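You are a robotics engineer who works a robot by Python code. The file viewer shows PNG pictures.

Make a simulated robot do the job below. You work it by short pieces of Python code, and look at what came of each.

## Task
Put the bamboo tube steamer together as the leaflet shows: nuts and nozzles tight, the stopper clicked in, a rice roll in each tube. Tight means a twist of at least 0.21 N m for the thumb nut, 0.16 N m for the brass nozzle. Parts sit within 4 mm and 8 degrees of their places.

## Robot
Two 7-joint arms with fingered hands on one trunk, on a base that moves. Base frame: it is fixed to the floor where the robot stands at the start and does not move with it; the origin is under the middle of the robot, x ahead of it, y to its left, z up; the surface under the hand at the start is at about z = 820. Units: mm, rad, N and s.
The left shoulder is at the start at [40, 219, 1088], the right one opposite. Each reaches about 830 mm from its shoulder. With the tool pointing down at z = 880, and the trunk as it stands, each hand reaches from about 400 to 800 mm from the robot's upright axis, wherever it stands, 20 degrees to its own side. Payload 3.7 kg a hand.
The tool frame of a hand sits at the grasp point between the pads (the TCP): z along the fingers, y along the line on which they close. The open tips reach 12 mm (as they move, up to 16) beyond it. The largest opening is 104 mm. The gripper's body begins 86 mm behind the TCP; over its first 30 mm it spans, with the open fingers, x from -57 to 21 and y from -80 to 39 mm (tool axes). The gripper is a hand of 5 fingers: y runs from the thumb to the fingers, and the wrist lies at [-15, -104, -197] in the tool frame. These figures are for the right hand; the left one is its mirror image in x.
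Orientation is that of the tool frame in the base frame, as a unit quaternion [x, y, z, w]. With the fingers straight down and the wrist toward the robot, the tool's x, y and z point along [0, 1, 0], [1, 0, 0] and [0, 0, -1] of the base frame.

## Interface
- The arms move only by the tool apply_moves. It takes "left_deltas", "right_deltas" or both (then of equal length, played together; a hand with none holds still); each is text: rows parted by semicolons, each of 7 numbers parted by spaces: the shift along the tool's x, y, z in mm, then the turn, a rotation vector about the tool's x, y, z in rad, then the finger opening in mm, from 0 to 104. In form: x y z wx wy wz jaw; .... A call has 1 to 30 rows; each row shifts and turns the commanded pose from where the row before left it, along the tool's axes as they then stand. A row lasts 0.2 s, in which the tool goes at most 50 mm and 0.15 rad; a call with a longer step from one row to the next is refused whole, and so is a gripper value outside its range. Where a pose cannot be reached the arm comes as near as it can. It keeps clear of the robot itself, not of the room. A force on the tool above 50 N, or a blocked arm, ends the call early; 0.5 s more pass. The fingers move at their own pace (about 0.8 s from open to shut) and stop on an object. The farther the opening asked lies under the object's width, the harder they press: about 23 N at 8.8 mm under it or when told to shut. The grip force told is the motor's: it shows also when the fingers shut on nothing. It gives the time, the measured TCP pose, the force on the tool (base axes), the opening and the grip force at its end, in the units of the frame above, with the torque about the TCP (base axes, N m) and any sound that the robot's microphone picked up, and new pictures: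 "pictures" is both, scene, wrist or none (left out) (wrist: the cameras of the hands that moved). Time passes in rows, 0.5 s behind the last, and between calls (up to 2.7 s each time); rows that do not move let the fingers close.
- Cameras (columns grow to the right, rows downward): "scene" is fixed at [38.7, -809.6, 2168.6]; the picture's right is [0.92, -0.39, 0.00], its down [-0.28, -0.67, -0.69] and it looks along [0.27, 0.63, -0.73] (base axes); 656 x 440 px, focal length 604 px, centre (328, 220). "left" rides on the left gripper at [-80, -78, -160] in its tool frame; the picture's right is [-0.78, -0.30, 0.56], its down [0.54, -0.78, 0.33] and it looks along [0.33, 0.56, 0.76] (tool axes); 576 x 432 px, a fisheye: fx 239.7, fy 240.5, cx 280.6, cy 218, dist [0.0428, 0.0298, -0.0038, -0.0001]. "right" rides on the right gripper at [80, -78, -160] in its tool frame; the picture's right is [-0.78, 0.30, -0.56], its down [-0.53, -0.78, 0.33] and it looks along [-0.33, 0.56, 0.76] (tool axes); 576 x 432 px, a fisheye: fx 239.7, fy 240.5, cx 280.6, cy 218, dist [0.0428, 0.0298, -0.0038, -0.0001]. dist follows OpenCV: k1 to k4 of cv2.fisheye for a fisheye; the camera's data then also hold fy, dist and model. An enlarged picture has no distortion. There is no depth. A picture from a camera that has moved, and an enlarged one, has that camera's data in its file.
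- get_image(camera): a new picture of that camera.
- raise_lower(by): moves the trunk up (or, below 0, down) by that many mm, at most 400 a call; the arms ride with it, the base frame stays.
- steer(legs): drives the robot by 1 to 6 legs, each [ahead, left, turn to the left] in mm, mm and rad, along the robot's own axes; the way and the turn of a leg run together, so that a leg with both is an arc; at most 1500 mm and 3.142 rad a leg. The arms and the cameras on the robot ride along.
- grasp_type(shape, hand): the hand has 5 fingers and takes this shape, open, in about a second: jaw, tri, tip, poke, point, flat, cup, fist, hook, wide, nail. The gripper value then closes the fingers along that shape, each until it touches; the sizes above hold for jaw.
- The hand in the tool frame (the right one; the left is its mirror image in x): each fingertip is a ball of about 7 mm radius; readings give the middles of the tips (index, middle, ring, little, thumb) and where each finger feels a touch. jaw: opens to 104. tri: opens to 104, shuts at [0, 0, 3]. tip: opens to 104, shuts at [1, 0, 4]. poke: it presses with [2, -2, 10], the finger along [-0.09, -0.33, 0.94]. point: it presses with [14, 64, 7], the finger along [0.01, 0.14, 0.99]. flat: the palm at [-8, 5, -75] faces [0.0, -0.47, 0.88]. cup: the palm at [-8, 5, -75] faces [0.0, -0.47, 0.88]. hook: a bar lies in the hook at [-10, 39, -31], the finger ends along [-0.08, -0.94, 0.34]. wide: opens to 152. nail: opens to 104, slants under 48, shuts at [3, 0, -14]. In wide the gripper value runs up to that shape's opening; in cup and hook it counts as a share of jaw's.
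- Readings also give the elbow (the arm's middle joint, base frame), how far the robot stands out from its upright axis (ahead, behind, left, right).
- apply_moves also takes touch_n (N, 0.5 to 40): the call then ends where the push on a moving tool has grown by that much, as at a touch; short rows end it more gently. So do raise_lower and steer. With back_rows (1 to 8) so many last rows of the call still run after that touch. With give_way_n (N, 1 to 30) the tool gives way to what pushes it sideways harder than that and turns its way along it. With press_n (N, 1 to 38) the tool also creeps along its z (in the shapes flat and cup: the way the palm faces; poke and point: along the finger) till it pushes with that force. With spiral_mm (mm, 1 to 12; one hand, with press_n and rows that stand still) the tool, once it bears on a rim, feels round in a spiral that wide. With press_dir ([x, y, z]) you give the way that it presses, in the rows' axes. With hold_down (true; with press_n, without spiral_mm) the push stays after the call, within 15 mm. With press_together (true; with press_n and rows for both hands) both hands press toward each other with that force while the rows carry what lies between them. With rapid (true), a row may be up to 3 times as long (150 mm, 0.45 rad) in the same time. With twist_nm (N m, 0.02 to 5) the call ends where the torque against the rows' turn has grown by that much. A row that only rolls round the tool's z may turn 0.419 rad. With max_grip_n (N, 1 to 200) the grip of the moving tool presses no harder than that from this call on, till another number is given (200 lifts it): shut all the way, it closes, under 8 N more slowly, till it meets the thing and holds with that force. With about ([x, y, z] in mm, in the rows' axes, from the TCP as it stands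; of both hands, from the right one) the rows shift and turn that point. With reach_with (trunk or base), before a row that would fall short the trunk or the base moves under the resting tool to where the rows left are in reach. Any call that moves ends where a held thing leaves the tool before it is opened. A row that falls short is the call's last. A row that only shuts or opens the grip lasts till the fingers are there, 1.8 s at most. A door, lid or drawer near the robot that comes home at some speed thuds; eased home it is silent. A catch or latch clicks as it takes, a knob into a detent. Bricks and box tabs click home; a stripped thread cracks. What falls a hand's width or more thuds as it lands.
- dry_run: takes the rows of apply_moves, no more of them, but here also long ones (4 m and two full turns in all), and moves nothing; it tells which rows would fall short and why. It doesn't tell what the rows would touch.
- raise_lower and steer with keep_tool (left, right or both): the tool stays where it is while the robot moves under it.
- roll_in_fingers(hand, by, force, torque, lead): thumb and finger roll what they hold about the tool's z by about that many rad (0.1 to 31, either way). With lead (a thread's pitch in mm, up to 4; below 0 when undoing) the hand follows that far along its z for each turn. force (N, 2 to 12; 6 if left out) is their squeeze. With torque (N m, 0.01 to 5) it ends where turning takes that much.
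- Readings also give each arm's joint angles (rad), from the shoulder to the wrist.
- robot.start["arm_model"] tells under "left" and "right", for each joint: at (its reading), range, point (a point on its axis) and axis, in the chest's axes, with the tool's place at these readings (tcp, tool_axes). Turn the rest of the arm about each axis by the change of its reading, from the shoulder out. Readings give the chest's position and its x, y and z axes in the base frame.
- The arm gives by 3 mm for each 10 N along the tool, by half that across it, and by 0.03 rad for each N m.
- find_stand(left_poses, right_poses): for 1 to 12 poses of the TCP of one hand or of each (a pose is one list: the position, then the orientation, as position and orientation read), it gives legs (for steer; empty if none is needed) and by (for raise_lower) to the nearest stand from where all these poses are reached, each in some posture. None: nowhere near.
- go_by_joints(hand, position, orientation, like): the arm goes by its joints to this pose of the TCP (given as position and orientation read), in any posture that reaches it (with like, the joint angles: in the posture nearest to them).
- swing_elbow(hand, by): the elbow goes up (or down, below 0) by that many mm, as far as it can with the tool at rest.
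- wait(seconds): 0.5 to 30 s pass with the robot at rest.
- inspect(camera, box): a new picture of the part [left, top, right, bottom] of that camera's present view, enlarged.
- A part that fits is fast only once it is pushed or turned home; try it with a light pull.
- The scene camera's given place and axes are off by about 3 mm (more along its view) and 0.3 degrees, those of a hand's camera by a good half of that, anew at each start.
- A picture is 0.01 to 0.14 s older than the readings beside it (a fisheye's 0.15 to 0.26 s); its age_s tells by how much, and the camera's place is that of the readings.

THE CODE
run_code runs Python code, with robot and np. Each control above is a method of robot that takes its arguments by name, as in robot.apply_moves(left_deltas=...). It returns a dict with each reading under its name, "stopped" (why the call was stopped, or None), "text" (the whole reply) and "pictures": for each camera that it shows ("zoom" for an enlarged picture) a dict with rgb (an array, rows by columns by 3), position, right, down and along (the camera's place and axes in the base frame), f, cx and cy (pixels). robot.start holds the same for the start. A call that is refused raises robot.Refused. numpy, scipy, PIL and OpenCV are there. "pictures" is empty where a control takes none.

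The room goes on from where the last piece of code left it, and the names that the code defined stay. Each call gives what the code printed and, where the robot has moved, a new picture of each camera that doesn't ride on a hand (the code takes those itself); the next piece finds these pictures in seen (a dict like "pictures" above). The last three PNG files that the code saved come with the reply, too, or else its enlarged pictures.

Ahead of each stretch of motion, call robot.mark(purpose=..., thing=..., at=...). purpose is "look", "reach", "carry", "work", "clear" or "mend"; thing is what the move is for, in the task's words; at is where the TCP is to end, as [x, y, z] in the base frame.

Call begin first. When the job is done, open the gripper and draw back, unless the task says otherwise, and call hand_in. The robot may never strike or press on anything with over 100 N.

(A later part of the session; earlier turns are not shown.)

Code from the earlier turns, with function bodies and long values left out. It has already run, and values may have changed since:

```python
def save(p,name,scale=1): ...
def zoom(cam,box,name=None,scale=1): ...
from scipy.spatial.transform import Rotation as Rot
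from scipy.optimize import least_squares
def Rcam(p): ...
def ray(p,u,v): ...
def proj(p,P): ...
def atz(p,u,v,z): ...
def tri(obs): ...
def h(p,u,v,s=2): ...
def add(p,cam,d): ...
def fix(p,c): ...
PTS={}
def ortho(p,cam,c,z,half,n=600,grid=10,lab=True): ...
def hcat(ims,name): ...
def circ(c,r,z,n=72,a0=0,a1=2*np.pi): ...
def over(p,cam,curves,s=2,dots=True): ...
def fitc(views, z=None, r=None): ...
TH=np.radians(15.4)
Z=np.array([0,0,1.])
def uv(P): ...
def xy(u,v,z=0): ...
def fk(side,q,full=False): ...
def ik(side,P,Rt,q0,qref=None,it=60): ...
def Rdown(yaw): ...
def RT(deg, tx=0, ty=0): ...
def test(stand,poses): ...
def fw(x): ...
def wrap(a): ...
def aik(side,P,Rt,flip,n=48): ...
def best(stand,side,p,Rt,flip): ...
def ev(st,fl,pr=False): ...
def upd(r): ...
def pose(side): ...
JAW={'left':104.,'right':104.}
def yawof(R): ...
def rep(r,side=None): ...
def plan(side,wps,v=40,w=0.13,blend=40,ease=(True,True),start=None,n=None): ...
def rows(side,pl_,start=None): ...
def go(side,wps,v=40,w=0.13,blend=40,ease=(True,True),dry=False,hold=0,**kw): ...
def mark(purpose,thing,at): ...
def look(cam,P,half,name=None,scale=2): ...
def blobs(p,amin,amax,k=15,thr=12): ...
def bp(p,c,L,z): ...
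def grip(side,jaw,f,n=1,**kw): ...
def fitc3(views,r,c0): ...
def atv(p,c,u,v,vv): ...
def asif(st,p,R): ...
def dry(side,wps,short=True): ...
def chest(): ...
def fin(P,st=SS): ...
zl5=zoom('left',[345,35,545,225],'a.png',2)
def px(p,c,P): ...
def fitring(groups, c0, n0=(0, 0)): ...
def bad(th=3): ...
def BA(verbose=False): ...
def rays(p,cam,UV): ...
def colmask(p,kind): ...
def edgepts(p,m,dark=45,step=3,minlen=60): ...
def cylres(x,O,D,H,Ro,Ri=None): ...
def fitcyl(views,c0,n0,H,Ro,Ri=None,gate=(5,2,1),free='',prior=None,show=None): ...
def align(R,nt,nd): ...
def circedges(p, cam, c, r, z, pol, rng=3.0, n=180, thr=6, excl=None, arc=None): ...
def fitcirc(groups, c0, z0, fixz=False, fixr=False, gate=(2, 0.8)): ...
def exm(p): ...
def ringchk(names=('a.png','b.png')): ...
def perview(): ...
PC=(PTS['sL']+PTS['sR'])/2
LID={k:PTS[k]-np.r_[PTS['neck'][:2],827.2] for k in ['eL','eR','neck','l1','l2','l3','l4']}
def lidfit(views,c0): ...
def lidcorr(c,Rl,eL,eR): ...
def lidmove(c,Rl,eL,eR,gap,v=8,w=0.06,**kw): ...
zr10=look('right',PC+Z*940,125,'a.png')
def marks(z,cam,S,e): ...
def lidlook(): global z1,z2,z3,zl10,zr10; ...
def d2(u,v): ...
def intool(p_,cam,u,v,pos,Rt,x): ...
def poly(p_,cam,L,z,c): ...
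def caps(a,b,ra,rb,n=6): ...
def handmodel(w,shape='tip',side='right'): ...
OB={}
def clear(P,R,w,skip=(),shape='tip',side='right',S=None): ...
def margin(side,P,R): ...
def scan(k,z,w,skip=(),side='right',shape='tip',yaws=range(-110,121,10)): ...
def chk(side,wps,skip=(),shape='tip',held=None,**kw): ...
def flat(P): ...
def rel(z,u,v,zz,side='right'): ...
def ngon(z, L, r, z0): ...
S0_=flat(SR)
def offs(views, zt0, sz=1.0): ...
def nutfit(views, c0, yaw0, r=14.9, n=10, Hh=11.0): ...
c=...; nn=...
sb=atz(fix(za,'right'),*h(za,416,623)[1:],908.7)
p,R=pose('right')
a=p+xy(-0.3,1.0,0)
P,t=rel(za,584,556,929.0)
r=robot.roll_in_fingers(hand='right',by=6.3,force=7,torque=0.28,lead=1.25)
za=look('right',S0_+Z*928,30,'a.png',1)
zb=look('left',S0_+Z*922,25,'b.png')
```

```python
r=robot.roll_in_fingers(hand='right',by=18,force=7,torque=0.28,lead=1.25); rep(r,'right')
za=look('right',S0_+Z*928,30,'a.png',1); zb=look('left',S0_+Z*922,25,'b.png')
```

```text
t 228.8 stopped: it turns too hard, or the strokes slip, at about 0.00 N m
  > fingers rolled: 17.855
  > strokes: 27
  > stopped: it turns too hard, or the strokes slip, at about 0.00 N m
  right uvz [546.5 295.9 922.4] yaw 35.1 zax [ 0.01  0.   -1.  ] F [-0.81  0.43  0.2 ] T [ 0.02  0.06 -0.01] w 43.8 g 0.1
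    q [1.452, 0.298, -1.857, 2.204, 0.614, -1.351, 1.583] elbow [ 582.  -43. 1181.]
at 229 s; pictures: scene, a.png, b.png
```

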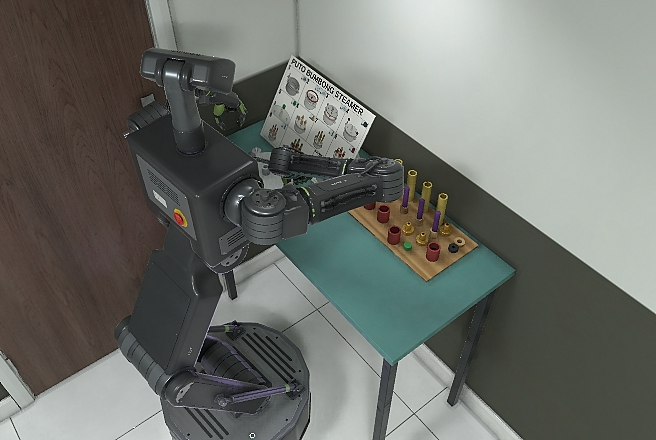

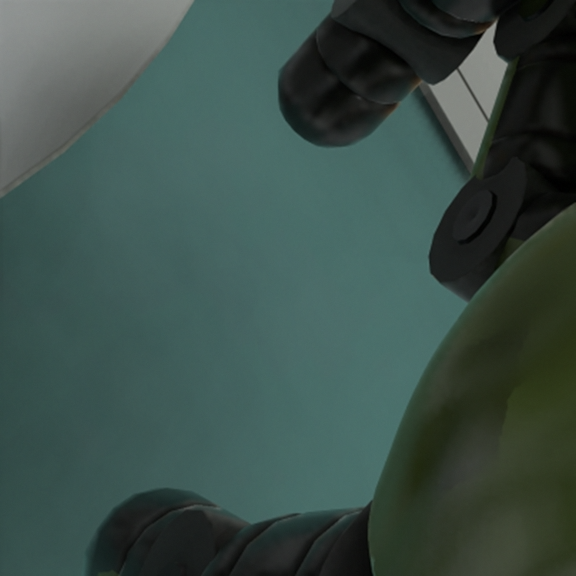

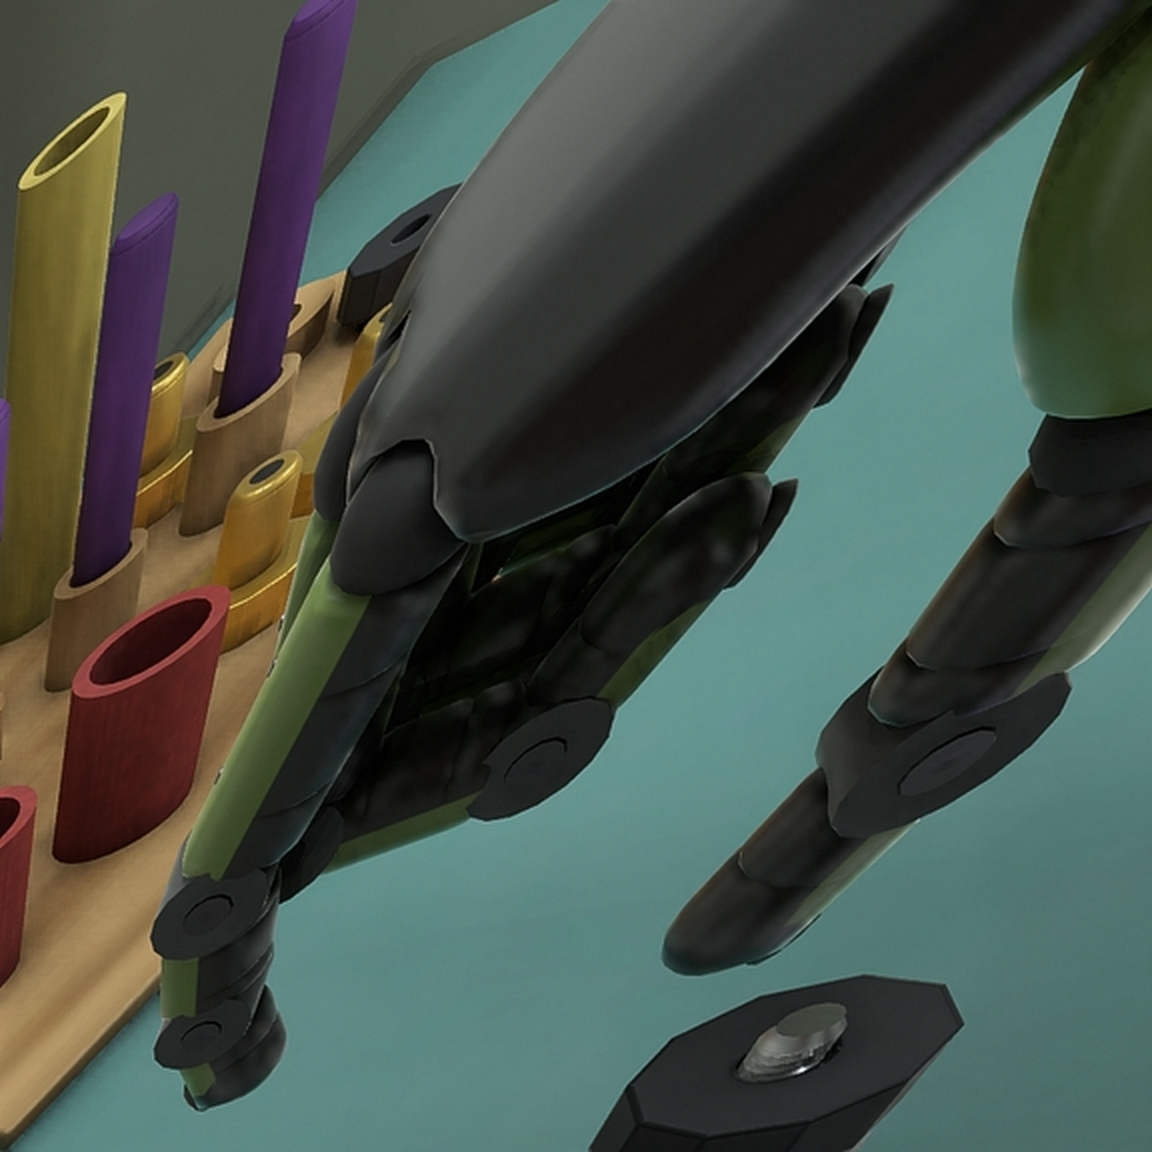

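```python
zl12=zoom('left',[340,40,575,260],'a.png',2); zr12=zoom('right',[110,50,380,350],'b.png',2); zs12=look('scene',PC+Z*900,170,'c.png')
```

```text
at 229 s; pictures: a.png, b.png, c.png
```

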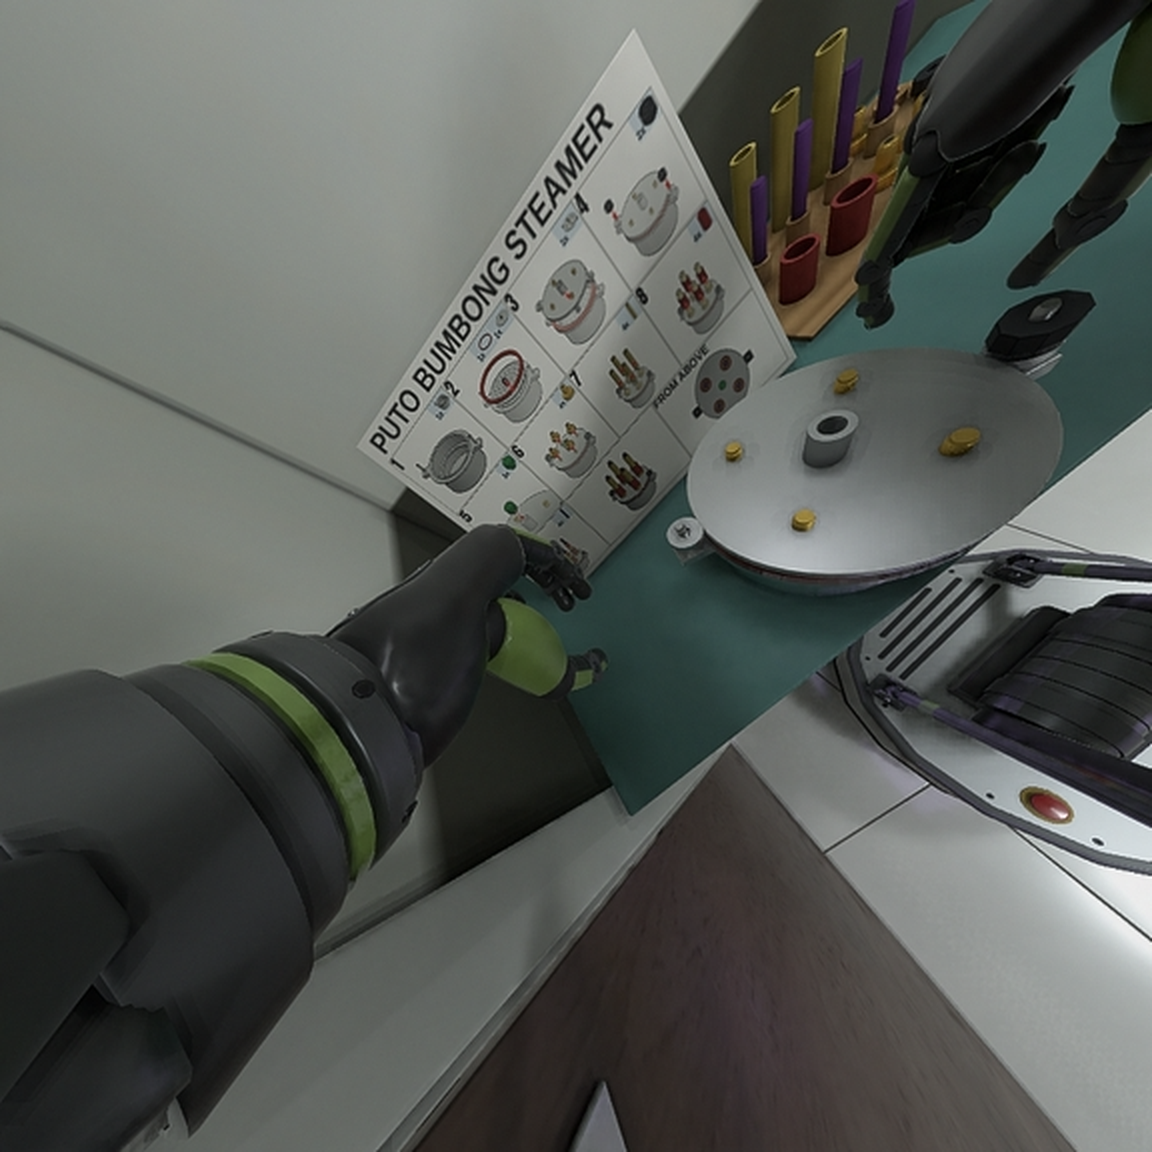

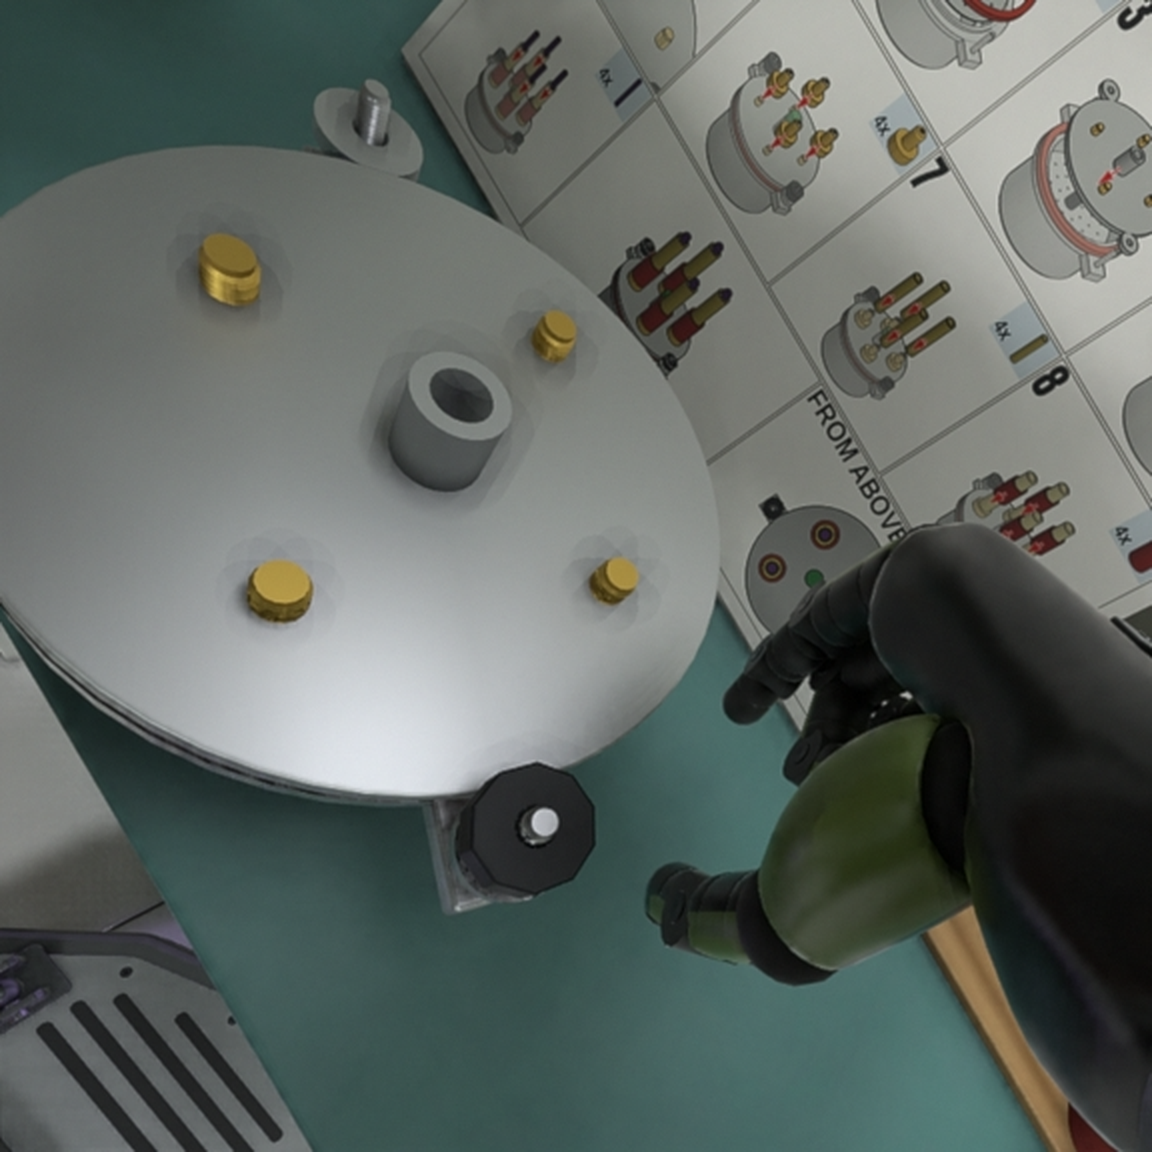

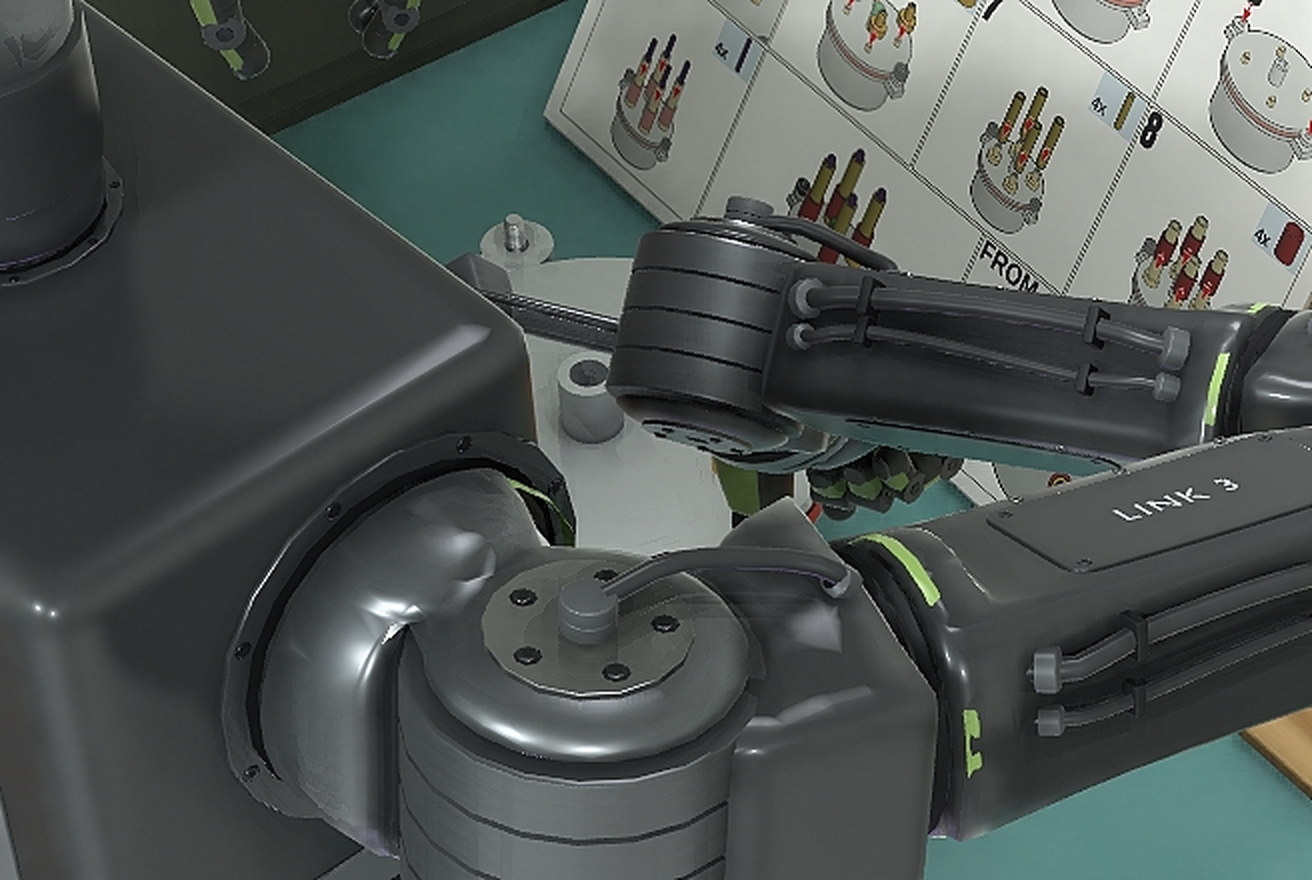

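```python
POT0={k:PTS[k].copy() for k in ['P1','P2','P3','P4','NK','sL','sR']}; PC0=flat((POT0['sL']+POT0['sR'])/2)
def potfit(views,setit=True):
    global POT,PC
    def f(x):
        Q=Rot.from_rotvec(Z*x[2]).as_matrix(); o=[]
        for z_,cam,d in views:
            for k,(u,v) in d.items():
                P=Q@(POT0[k]-PC0)+PC0+np.r_[x[:2],0]; oo,dd=ray(fix(z_,cam),*h(z_,u,v)[1:]); o.append(np.cross(P-oo,dd))
        return np.concatenate(o)
    s=least_squares(f,[0,0,0],x_scale=[1,1,.01]); x=s.x; Q=Rot.from_rotvec(Z*x[2]).as_matrix()
    print('pot shift',uv(x[:2]),'turn %.2f'%np.degrees(x[2]),'res',np.linalg.norm(s.fun.reshape(-1,3),axis=1).round(1))
    if setit:
        POT={k:Q@(POT0[k]-PC0)+PC0+np.r_[x[:2],0] for k in POT0}; PC=PC0+np.r_[x[:2],0]
        OB['pot']=[(np.r_[PC[:2],909],93),(np.r_[PC[:2],936],12.5),(POT['sL'].copy(),15),(POT['sR'].copy(),15)]
potfit([(zl12,'left',dict(P1=(733,448),P2=(848,375),P3=(964,436),P4=(804,517),NK=(832,425),sR=(1049,303)))])
potfit([(zr12,'right',dict(P1=(558,327),P2=(621,574),P3=(281,581),P4=(230,256),NK=(461,396),sL=(374,90),sR=(544,822)))])
print({k:uv(v) for k,v in POT.items()})
za=look('right',POT['sR'],25,'a.png')
```

```text
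pot shift [-17.12  10.3 ] turn -17.62 res [1.5 0.3 0.9 0.7 1.2 1.7]
pot shift [-25.56  11.1 ] turn -13.41 res [2.5 1.  0.8 2.1 0.3 1.2 1.2]
{'P1': array([570.18, 441.3 , 919.32]), 'P2': array([550.16, 362.08, 919.3 ]), 'P3': array([470.87, 381.72, 919.31]), 'P4': array([490.64, 461.15, 919.3 ]), 'NK': array([520.5 , 411.68, 935.14]), 'sL': array([545.38, 515.57, 929.26]), 'sR': array([494.79, 310.02, 929.25])}
at 229 s; pictures: a.png
```

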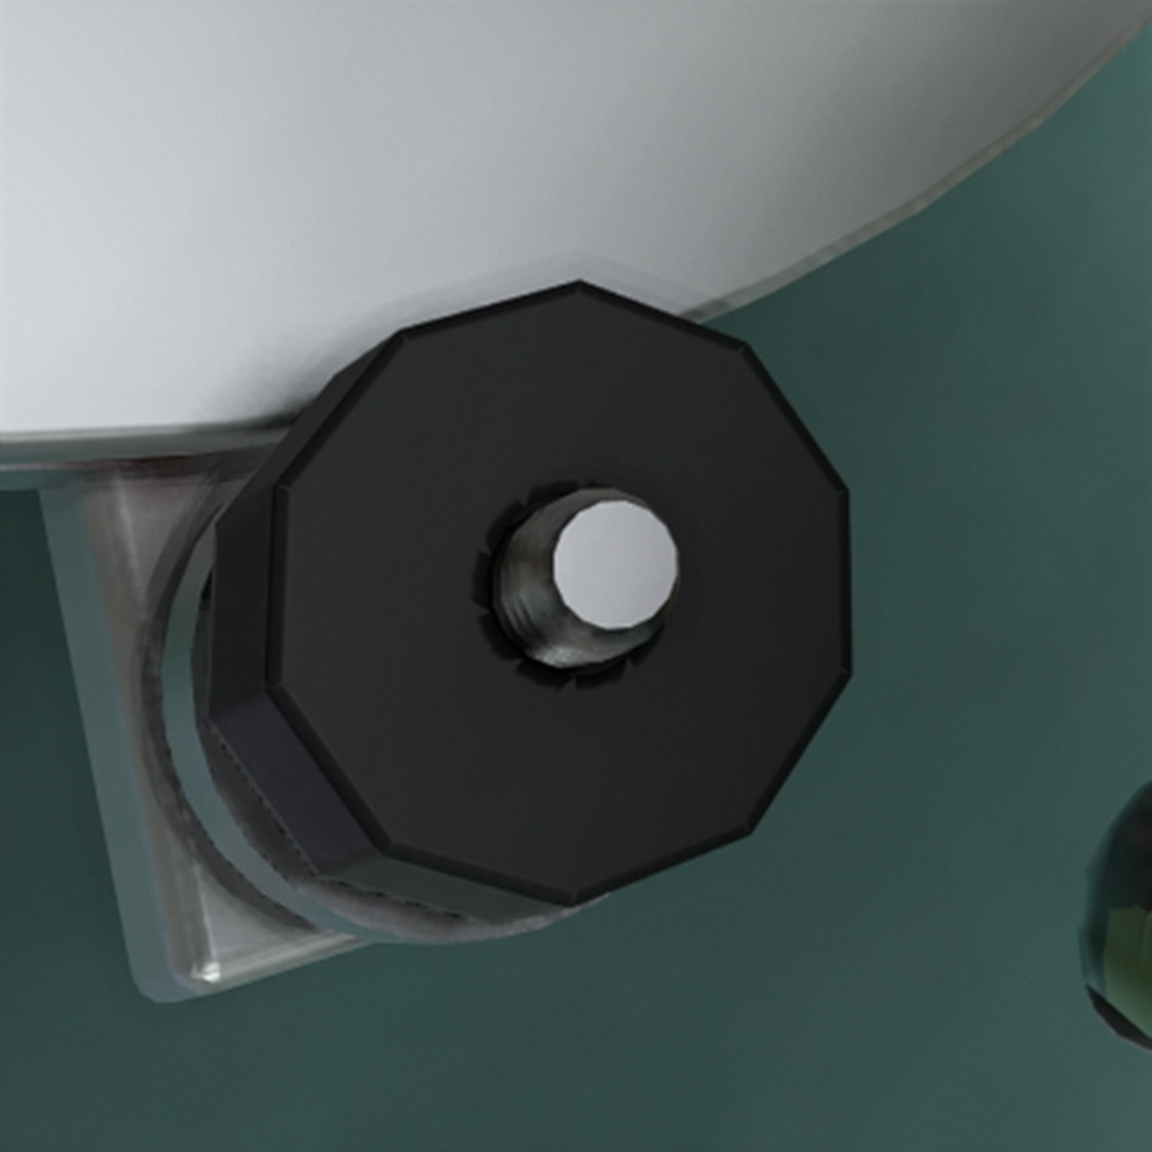

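```python
dl=dict(P1=(733,448),P2=(848,375),P3=(964,436),P4=(804,517),NK=(832,425),sR=(1049,303),sL=(681,530))
dr=dict(P1=(558,327),P2=(621,574),P3=(281,581),P4=(230,256),NK=(461,396),sL=(374,90),sR=(544,822))
NEW={}
for k in dl:
    P,e=tri([(fix(zl12,'left'),)+h(zl12,*dl[k])[1:],(fix(zr12,'right'),)+h(zr12,*dr[k])[1:]]); NEW[k]=P; print(k,uv(P),e,'dz',round(P[2]-POT0[k][2],1))
z1=look('left',NEW['sL']-Z*15,30,'a.png'); z2=look('right',NEW['sL']-Z*15,30,'b.png'); z3=look('left',NEW['sR']-Z*15,30,'c.png')
```

```text
P1 [573.6  441.36 924.8 ] [4.2, 4.2] dz 5.5
P2 [552.42 361.11 920.22] [1.95, 1.95] dz 0.9
P3 [473.98 382.78 915.68] [2.9, 2.9] dz -3.6
P4 [496.09 463.78 921.  ] [5.25, 5.25] dz 1.7
NK [524.33 411.8  936.01] [3.45, 3.45] dz 0.9
sR [496.52 308.87 924.86] [0.67, 0.67] dz -4.4
sL [550.68 517.71 928.62] [4.92, 4.92] dz -0.6
at 229 s; pictures: a.png, b.png, c.png
```

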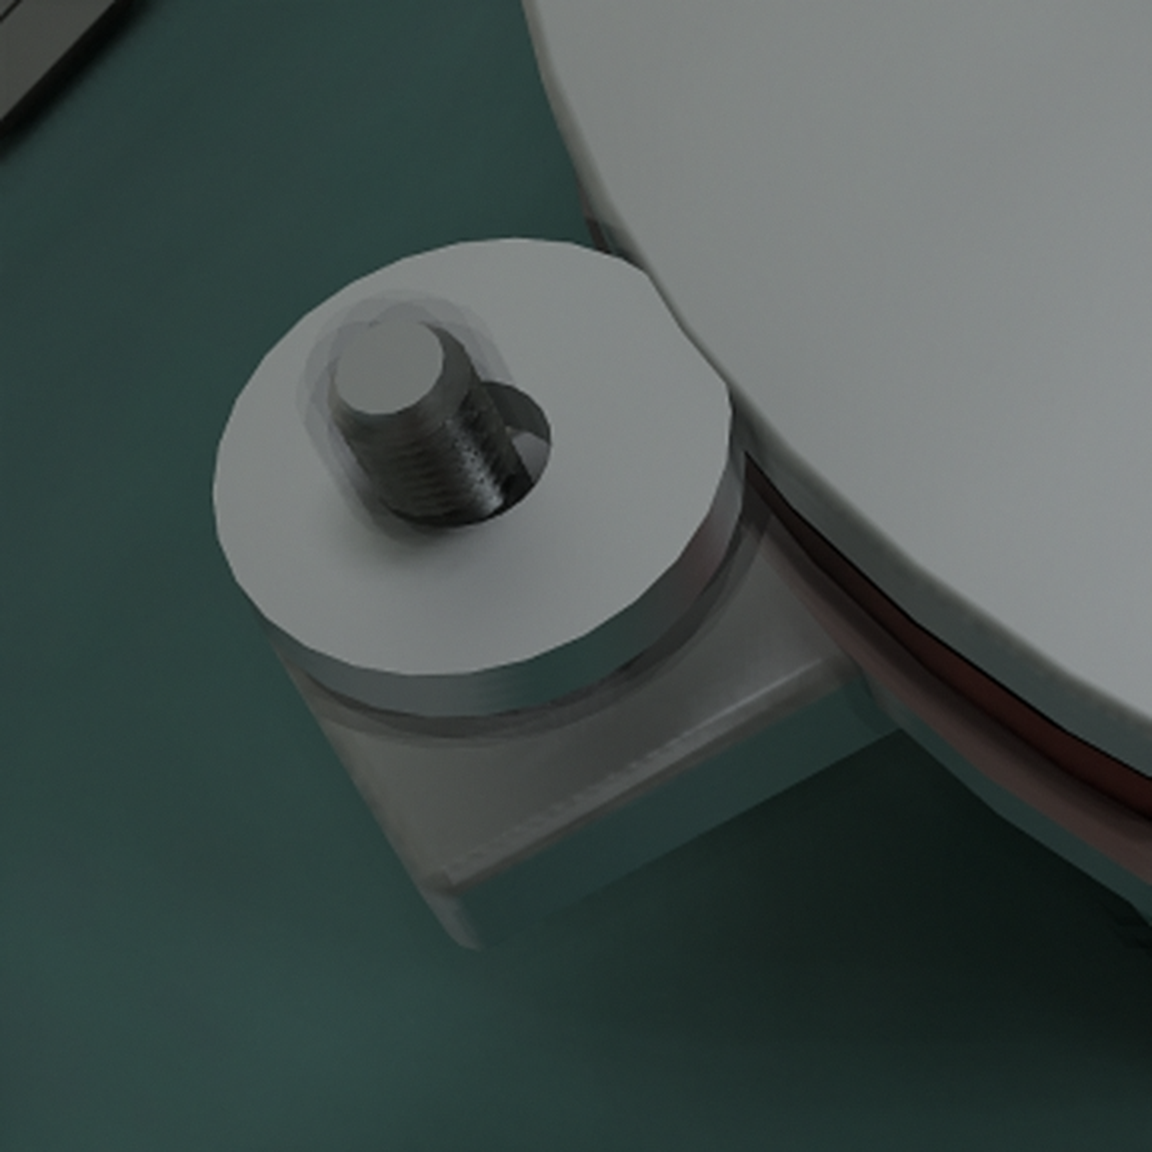

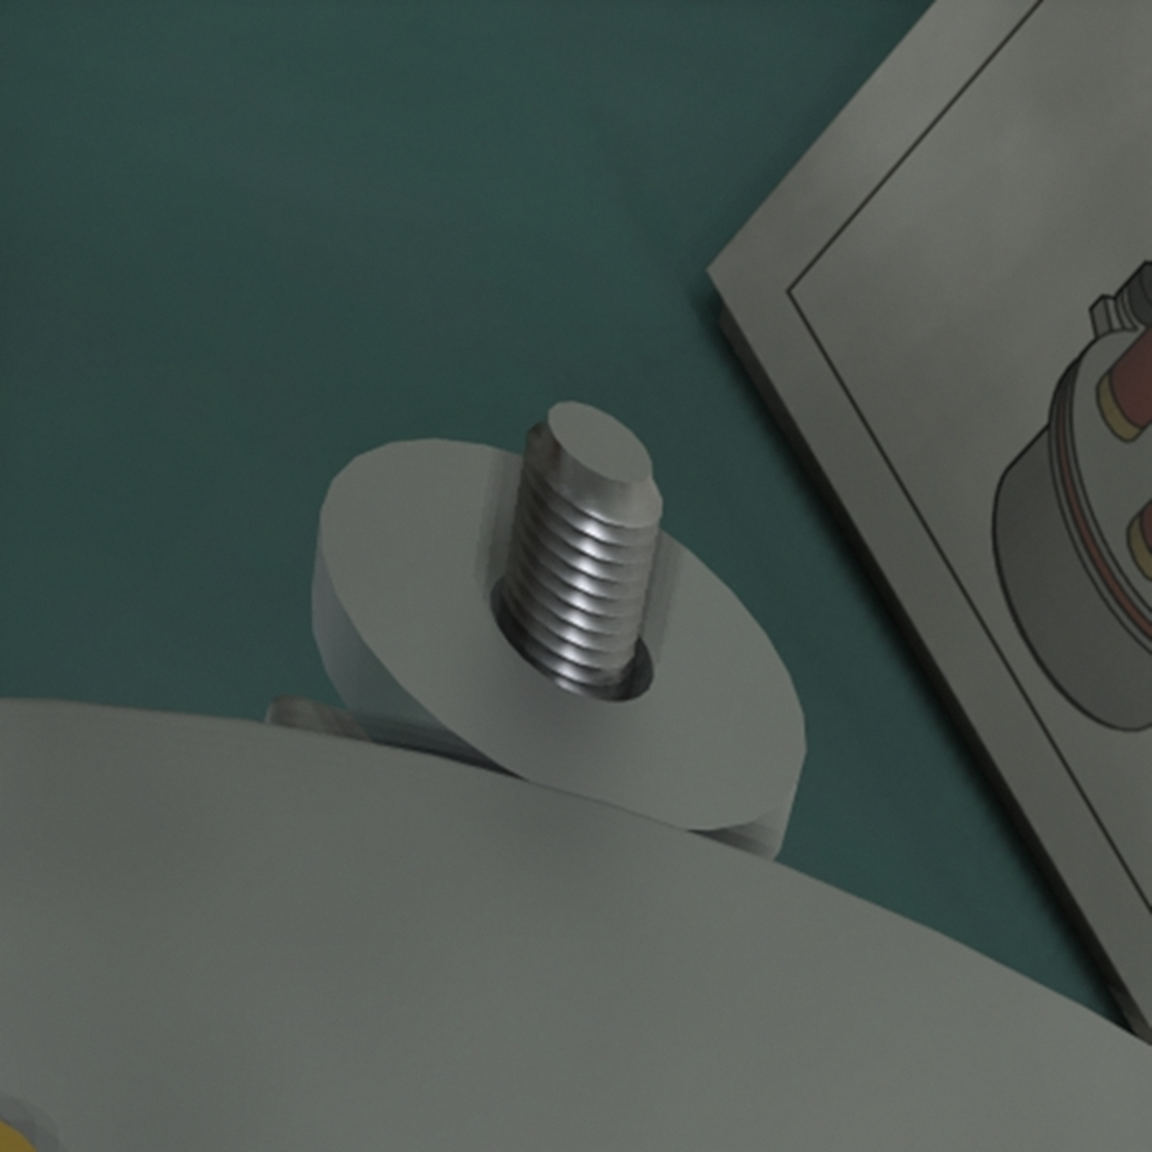

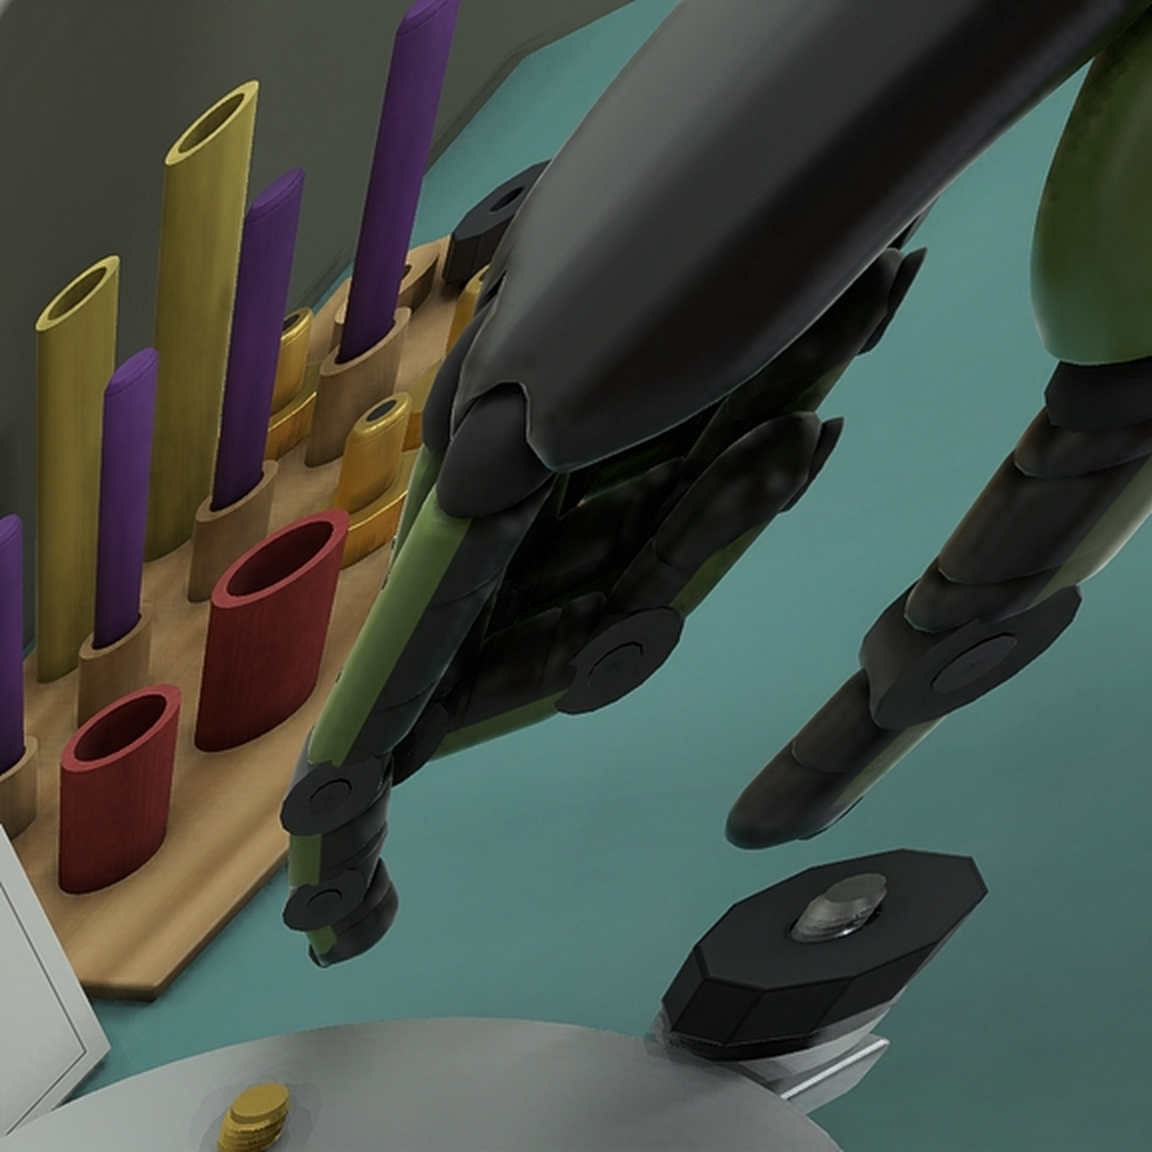

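```python
zl13=zoom('left',[375,95,535,215],'a.png',2); zr13=zoom('right',[135,70,290,225],'b.png',2)
print({k:v for k,v in zl12.items() if k in('f','cx','cy')},{k:v for k,v in zr12.items() if k in('f','cx','cy')},zl13['position'],zl12['position'],zl5['position'])
print('sL',*[(uv(a),b) for a,b in [tri([(fix(z1,'left'),)+h(z1,389,367)[1:],(fix(z2,'right'),)+h(z2,600,442)[1:]])]])
print('earL',*[(uv(a),b) for a,b in [tri([(fix(z1,'left'),)+h(z1,465,453)[1:],(fix(z2,'right'),)+h(z2,572,634)[1:]])]])
print('sR',*[(uv(a),b) for a,b in [tri([(fix(z3,'left'),)+h(z3,856,889)[1:],(fix(za,'right'),)+h(za,615,565)[1:]])]])
```

```text
{'f': 134.3, 'cx': 287.8, 'cy': 287.8} {'f': 344.7, 'cx': 369.2, 'cy': 331.8} [ 275.9  658.5 1127.8] [ 275.9  658.5 1127.8] [ 274.7  659.2 1127.8]
sL (array([551.73, 516.73, 930.57]), [5.99, 5.99])
earL (array([551.45, 515.32, 918.15]), [6.06, 6.06])
sR (array([496.19, 308.77, 924.8 ]), [0.19, 0.19])
at 229 s; pictures: a.png, b.png
```

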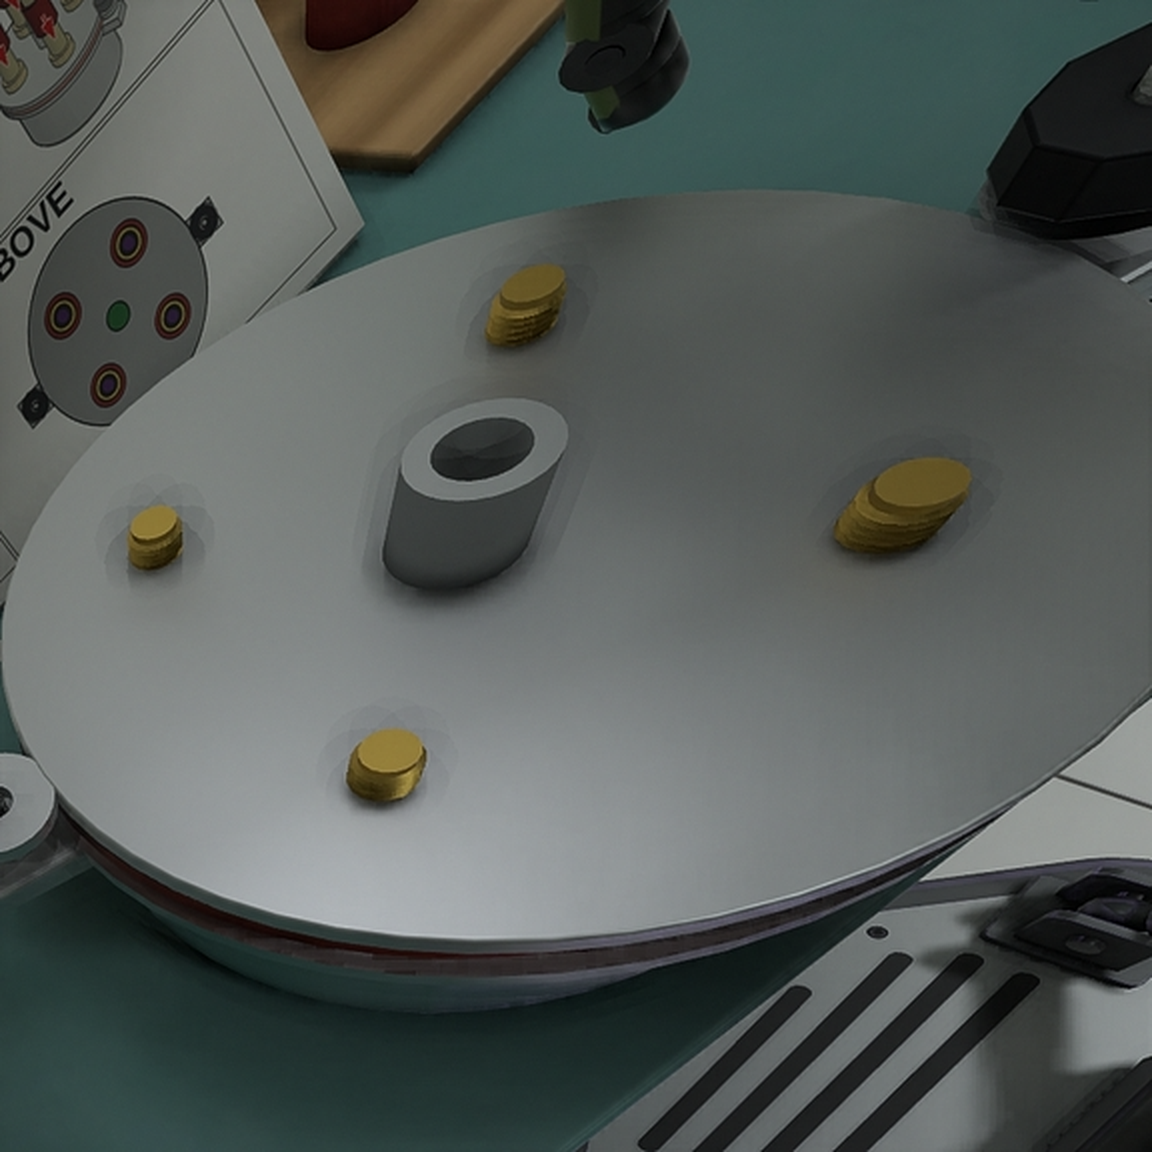

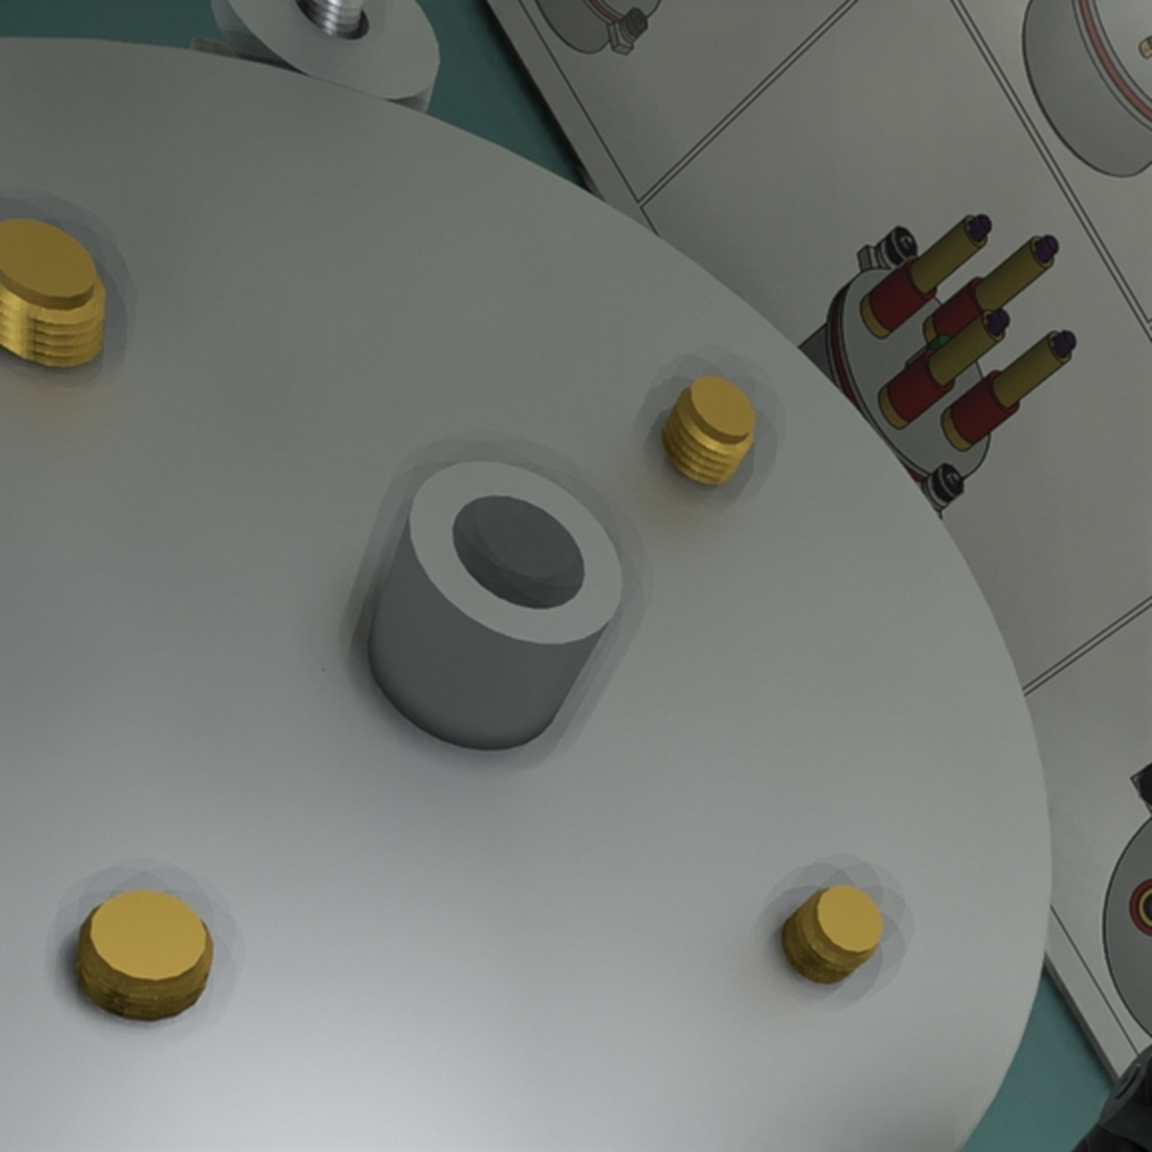

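```python
print('left check',px(z3,'left',[PTS['T2'],PTS['T3'],PTS['N2']]),'seen (77,294) (211,123) (383,411)')
sLw=atz(fix(z1,'left'),*h(z1,389,367)[1:],929.26); sRw=atz(fix(z3,'left'),*h(z3,856,889)[1:],929.26); print(uv(sLw),uv(sRw),np.linalg.norm(sLw-sRw))
SL,SR=sLw,sRw
vw=[(zl13,'left',dict(l1=(155,523),l2=(533,286),l3=(922,482),l4=(391,749),neck=(483,450))),(z1,'left',dict(eL=(465,453)))]
def pose6(views,model,c0,y0):
    def f(x):
        Rl=Rot.from_rotvec(x[3:6]).as_matrix(); o=[]
        for p_,cam,d in views:
            for k,(u,v) in d.items():
                oo,dd=ray(fix(p_,cam),*h(p_,u,v)[1:]); o.append(np.cross(x[:3]+Rl@model[k]-oo,dd))
        return np.concatenate(o)
    s=least_squares(f,np.r_[c0,0,0,y0],x_scale=[1,1,1,.01,.01,.01]); x=s.x; Rl=Rot.from_rotvec(x[3:6]).as_matrix()
    print(uv(x[:3]),'n',uv(Rl[:,2]).round(3),'yaw %.1f'%np.degrees(x[5]),'ears',uv(x[:3]+Rl@model['eL']),uv(x[:3]+Rl@model['eR']),np.linalg.norm(s.fun.reshape(-1,3),axis=1).round(1)); return x[:3],Rl
pose6(vw,LID,xy(528,411,909),-.3)
pose6([(zr13,'right',dict(l1=(722,407),l2=(849,919),l3=(149,935),neck=(519,552))),(z2,'right',dict(eL=(572,634))),(zr12,'right',dict(l4=(230,256)))],LID,xy(528,411,909),-.3)
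print('leaflet corner in right',uv(atz(fix(z2,'right'),*h(z2,708,270)[1:],824)),'earlier',uv(atz(fix(zr10,'right'),*h(zr10,502,134)[1:],824)))
```

```text
left check [[-43.3 445.3]
 [ 84.3 284.5]
 [391.5 402. ]] seen (77,294) (211,123) (383,411)
[559.49 515.28 929.26] [495.13 314.2  929.26] 211.1214000115958
[527.41 413.11 911.65] n [-0.01 -0.04  1.  ] yaw -18.2 ears [559.41 513.76 916.3 ] [495.52 312.32 906.95] [0.1 0.1 0.2 0.2 0.4 0.1]
[519.87 410.83 911.93] n [-0.02 -0.04  1.  ] yaw -14.3 ears [544.89 513.42 916.99] [494.98 308.11 906.81] [0.2 0.2 0.2 0.1 0.1 0.1]
leaflet corner in right [646.69 684.54 824.  ] earlier [673.82 675.26 824.  ]
at 229 s; pictures: none, as the robot has not moved
```

```python
potfit([(z1,'left',dict(sL=(389,367))),(z3,'left',dict(sR=(856,889)))])
B0=flat(PTS['B']); p,R=pose('right')
wp=[(p+Z*55,None,46),(xy(720,-60,985),RT(60),46),(B0+Z*950,RT(67),44),(B0+Z*893,RT(67),44)]
chk('right',wp,['B'],blend=50); go('right',wp+[(B0+Z*843,)],blend=50,dry=True);
```

```text
pot shift [-18.31  12.92] turn -17.29 res [0.2 0.3]
clearance (np.float64(18.665861706656994), 'pot', array([546., 296., 927.]))
18 rows; every row is in reach
right fingertips at the last pose, as now bent (base frame): [[816.0, 132.0, 837.0], [820.0, 97.0, 888.0], [836.0, 92.0, 896.0], [846.0, 90.0, 903.0], [807.0, 72.0, 838.0]]
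at 229 s; pictures: scene
```

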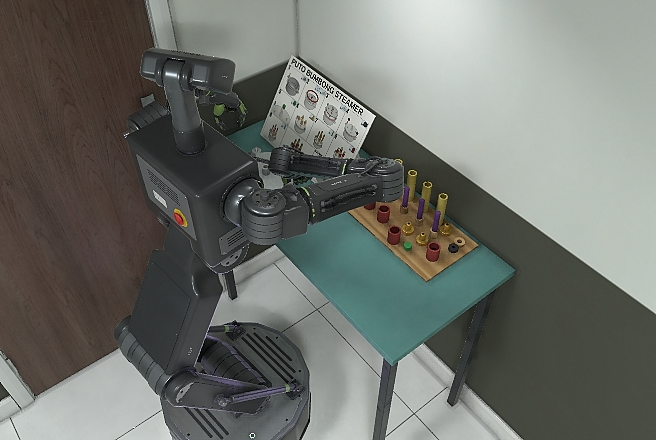

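```python
import inspect as _i
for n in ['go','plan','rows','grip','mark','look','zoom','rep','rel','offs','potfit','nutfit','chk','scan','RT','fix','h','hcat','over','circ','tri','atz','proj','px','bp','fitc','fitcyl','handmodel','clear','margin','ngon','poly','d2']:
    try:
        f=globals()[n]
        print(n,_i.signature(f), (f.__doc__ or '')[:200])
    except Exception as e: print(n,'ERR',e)
print(POT,PC,SL,SR)
print(OB.keys())
print(pose('right'),pose('left'),JAW)
p=robot.get_image(camera='scene')
print(p.keys())
```

```text
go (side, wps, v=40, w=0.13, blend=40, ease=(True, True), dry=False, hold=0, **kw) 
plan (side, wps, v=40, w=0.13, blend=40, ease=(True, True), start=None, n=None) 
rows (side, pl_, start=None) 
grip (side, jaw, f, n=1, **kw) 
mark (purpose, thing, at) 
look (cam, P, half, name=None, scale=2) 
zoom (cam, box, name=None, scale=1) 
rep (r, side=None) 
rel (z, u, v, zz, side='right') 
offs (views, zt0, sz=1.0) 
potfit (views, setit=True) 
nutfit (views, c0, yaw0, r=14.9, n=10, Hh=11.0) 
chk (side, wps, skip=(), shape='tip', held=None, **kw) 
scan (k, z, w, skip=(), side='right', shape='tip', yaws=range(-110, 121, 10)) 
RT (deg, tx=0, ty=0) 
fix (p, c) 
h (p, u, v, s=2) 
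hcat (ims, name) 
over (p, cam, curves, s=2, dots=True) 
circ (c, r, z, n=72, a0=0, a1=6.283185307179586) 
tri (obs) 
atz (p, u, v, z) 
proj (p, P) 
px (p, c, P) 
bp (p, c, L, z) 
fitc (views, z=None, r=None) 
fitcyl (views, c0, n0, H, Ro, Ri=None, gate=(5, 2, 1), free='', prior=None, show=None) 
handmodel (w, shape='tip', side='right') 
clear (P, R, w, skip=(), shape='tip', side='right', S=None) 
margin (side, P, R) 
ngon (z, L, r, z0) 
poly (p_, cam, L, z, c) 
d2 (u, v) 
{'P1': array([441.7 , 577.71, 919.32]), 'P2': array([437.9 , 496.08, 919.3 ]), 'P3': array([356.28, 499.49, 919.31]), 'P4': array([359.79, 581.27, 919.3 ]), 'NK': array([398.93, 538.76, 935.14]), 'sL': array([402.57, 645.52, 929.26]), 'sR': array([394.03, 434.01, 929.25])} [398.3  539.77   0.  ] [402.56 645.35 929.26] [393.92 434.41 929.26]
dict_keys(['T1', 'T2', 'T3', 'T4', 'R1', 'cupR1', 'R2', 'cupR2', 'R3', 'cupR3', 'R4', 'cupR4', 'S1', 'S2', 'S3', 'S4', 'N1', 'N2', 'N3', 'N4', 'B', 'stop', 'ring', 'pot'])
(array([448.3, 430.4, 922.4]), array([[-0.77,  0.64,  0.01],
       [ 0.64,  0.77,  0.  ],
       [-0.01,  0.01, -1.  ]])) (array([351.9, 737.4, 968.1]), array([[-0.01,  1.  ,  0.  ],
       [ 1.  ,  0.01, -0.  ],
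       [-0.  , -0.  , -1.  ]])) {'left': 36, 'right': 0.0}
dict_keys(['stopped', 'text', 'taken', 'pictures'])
at 229 s; pictures: none, as the robot has not moved
```

```python
JAW['right']=44
p,R=pose('right'); B0=flat(PTS['B'])
wp=[(p+Z*55,None,46),(xy(720,-60,985),RT(60),46),(B0+Z*950,RT(67),44),(B0+Z*893,RT(67),44)]
mark('reach','thumb nut',B0+Z*843)
r=go('right',wp,v=45,blend=50)
zb=look('right',PTS['B'],45,'b.png')
zp=look('left',np.r_[PC[:2],915],130,'p.png')
```

```text
t 232.7 stopped: None
  > right joints allow a turn about the tool's z of: [0.698, -0.349]
  right uvz [ 807.64 -115.83  890.4 ] yaw 66.8 zax [-0.    0.01 -1.  ] F [-0.2  -0.36 -0.8 ] T [-0.05  0.04  0.  ] w 43.0 g 0.1
    q [1.367, 0.909, -1.714, 0.862, 2.354, -1.051, -1.398] elbow [ 497. -213. 1176.]
at 233 s; pictures: scene, b.png, p.png
```

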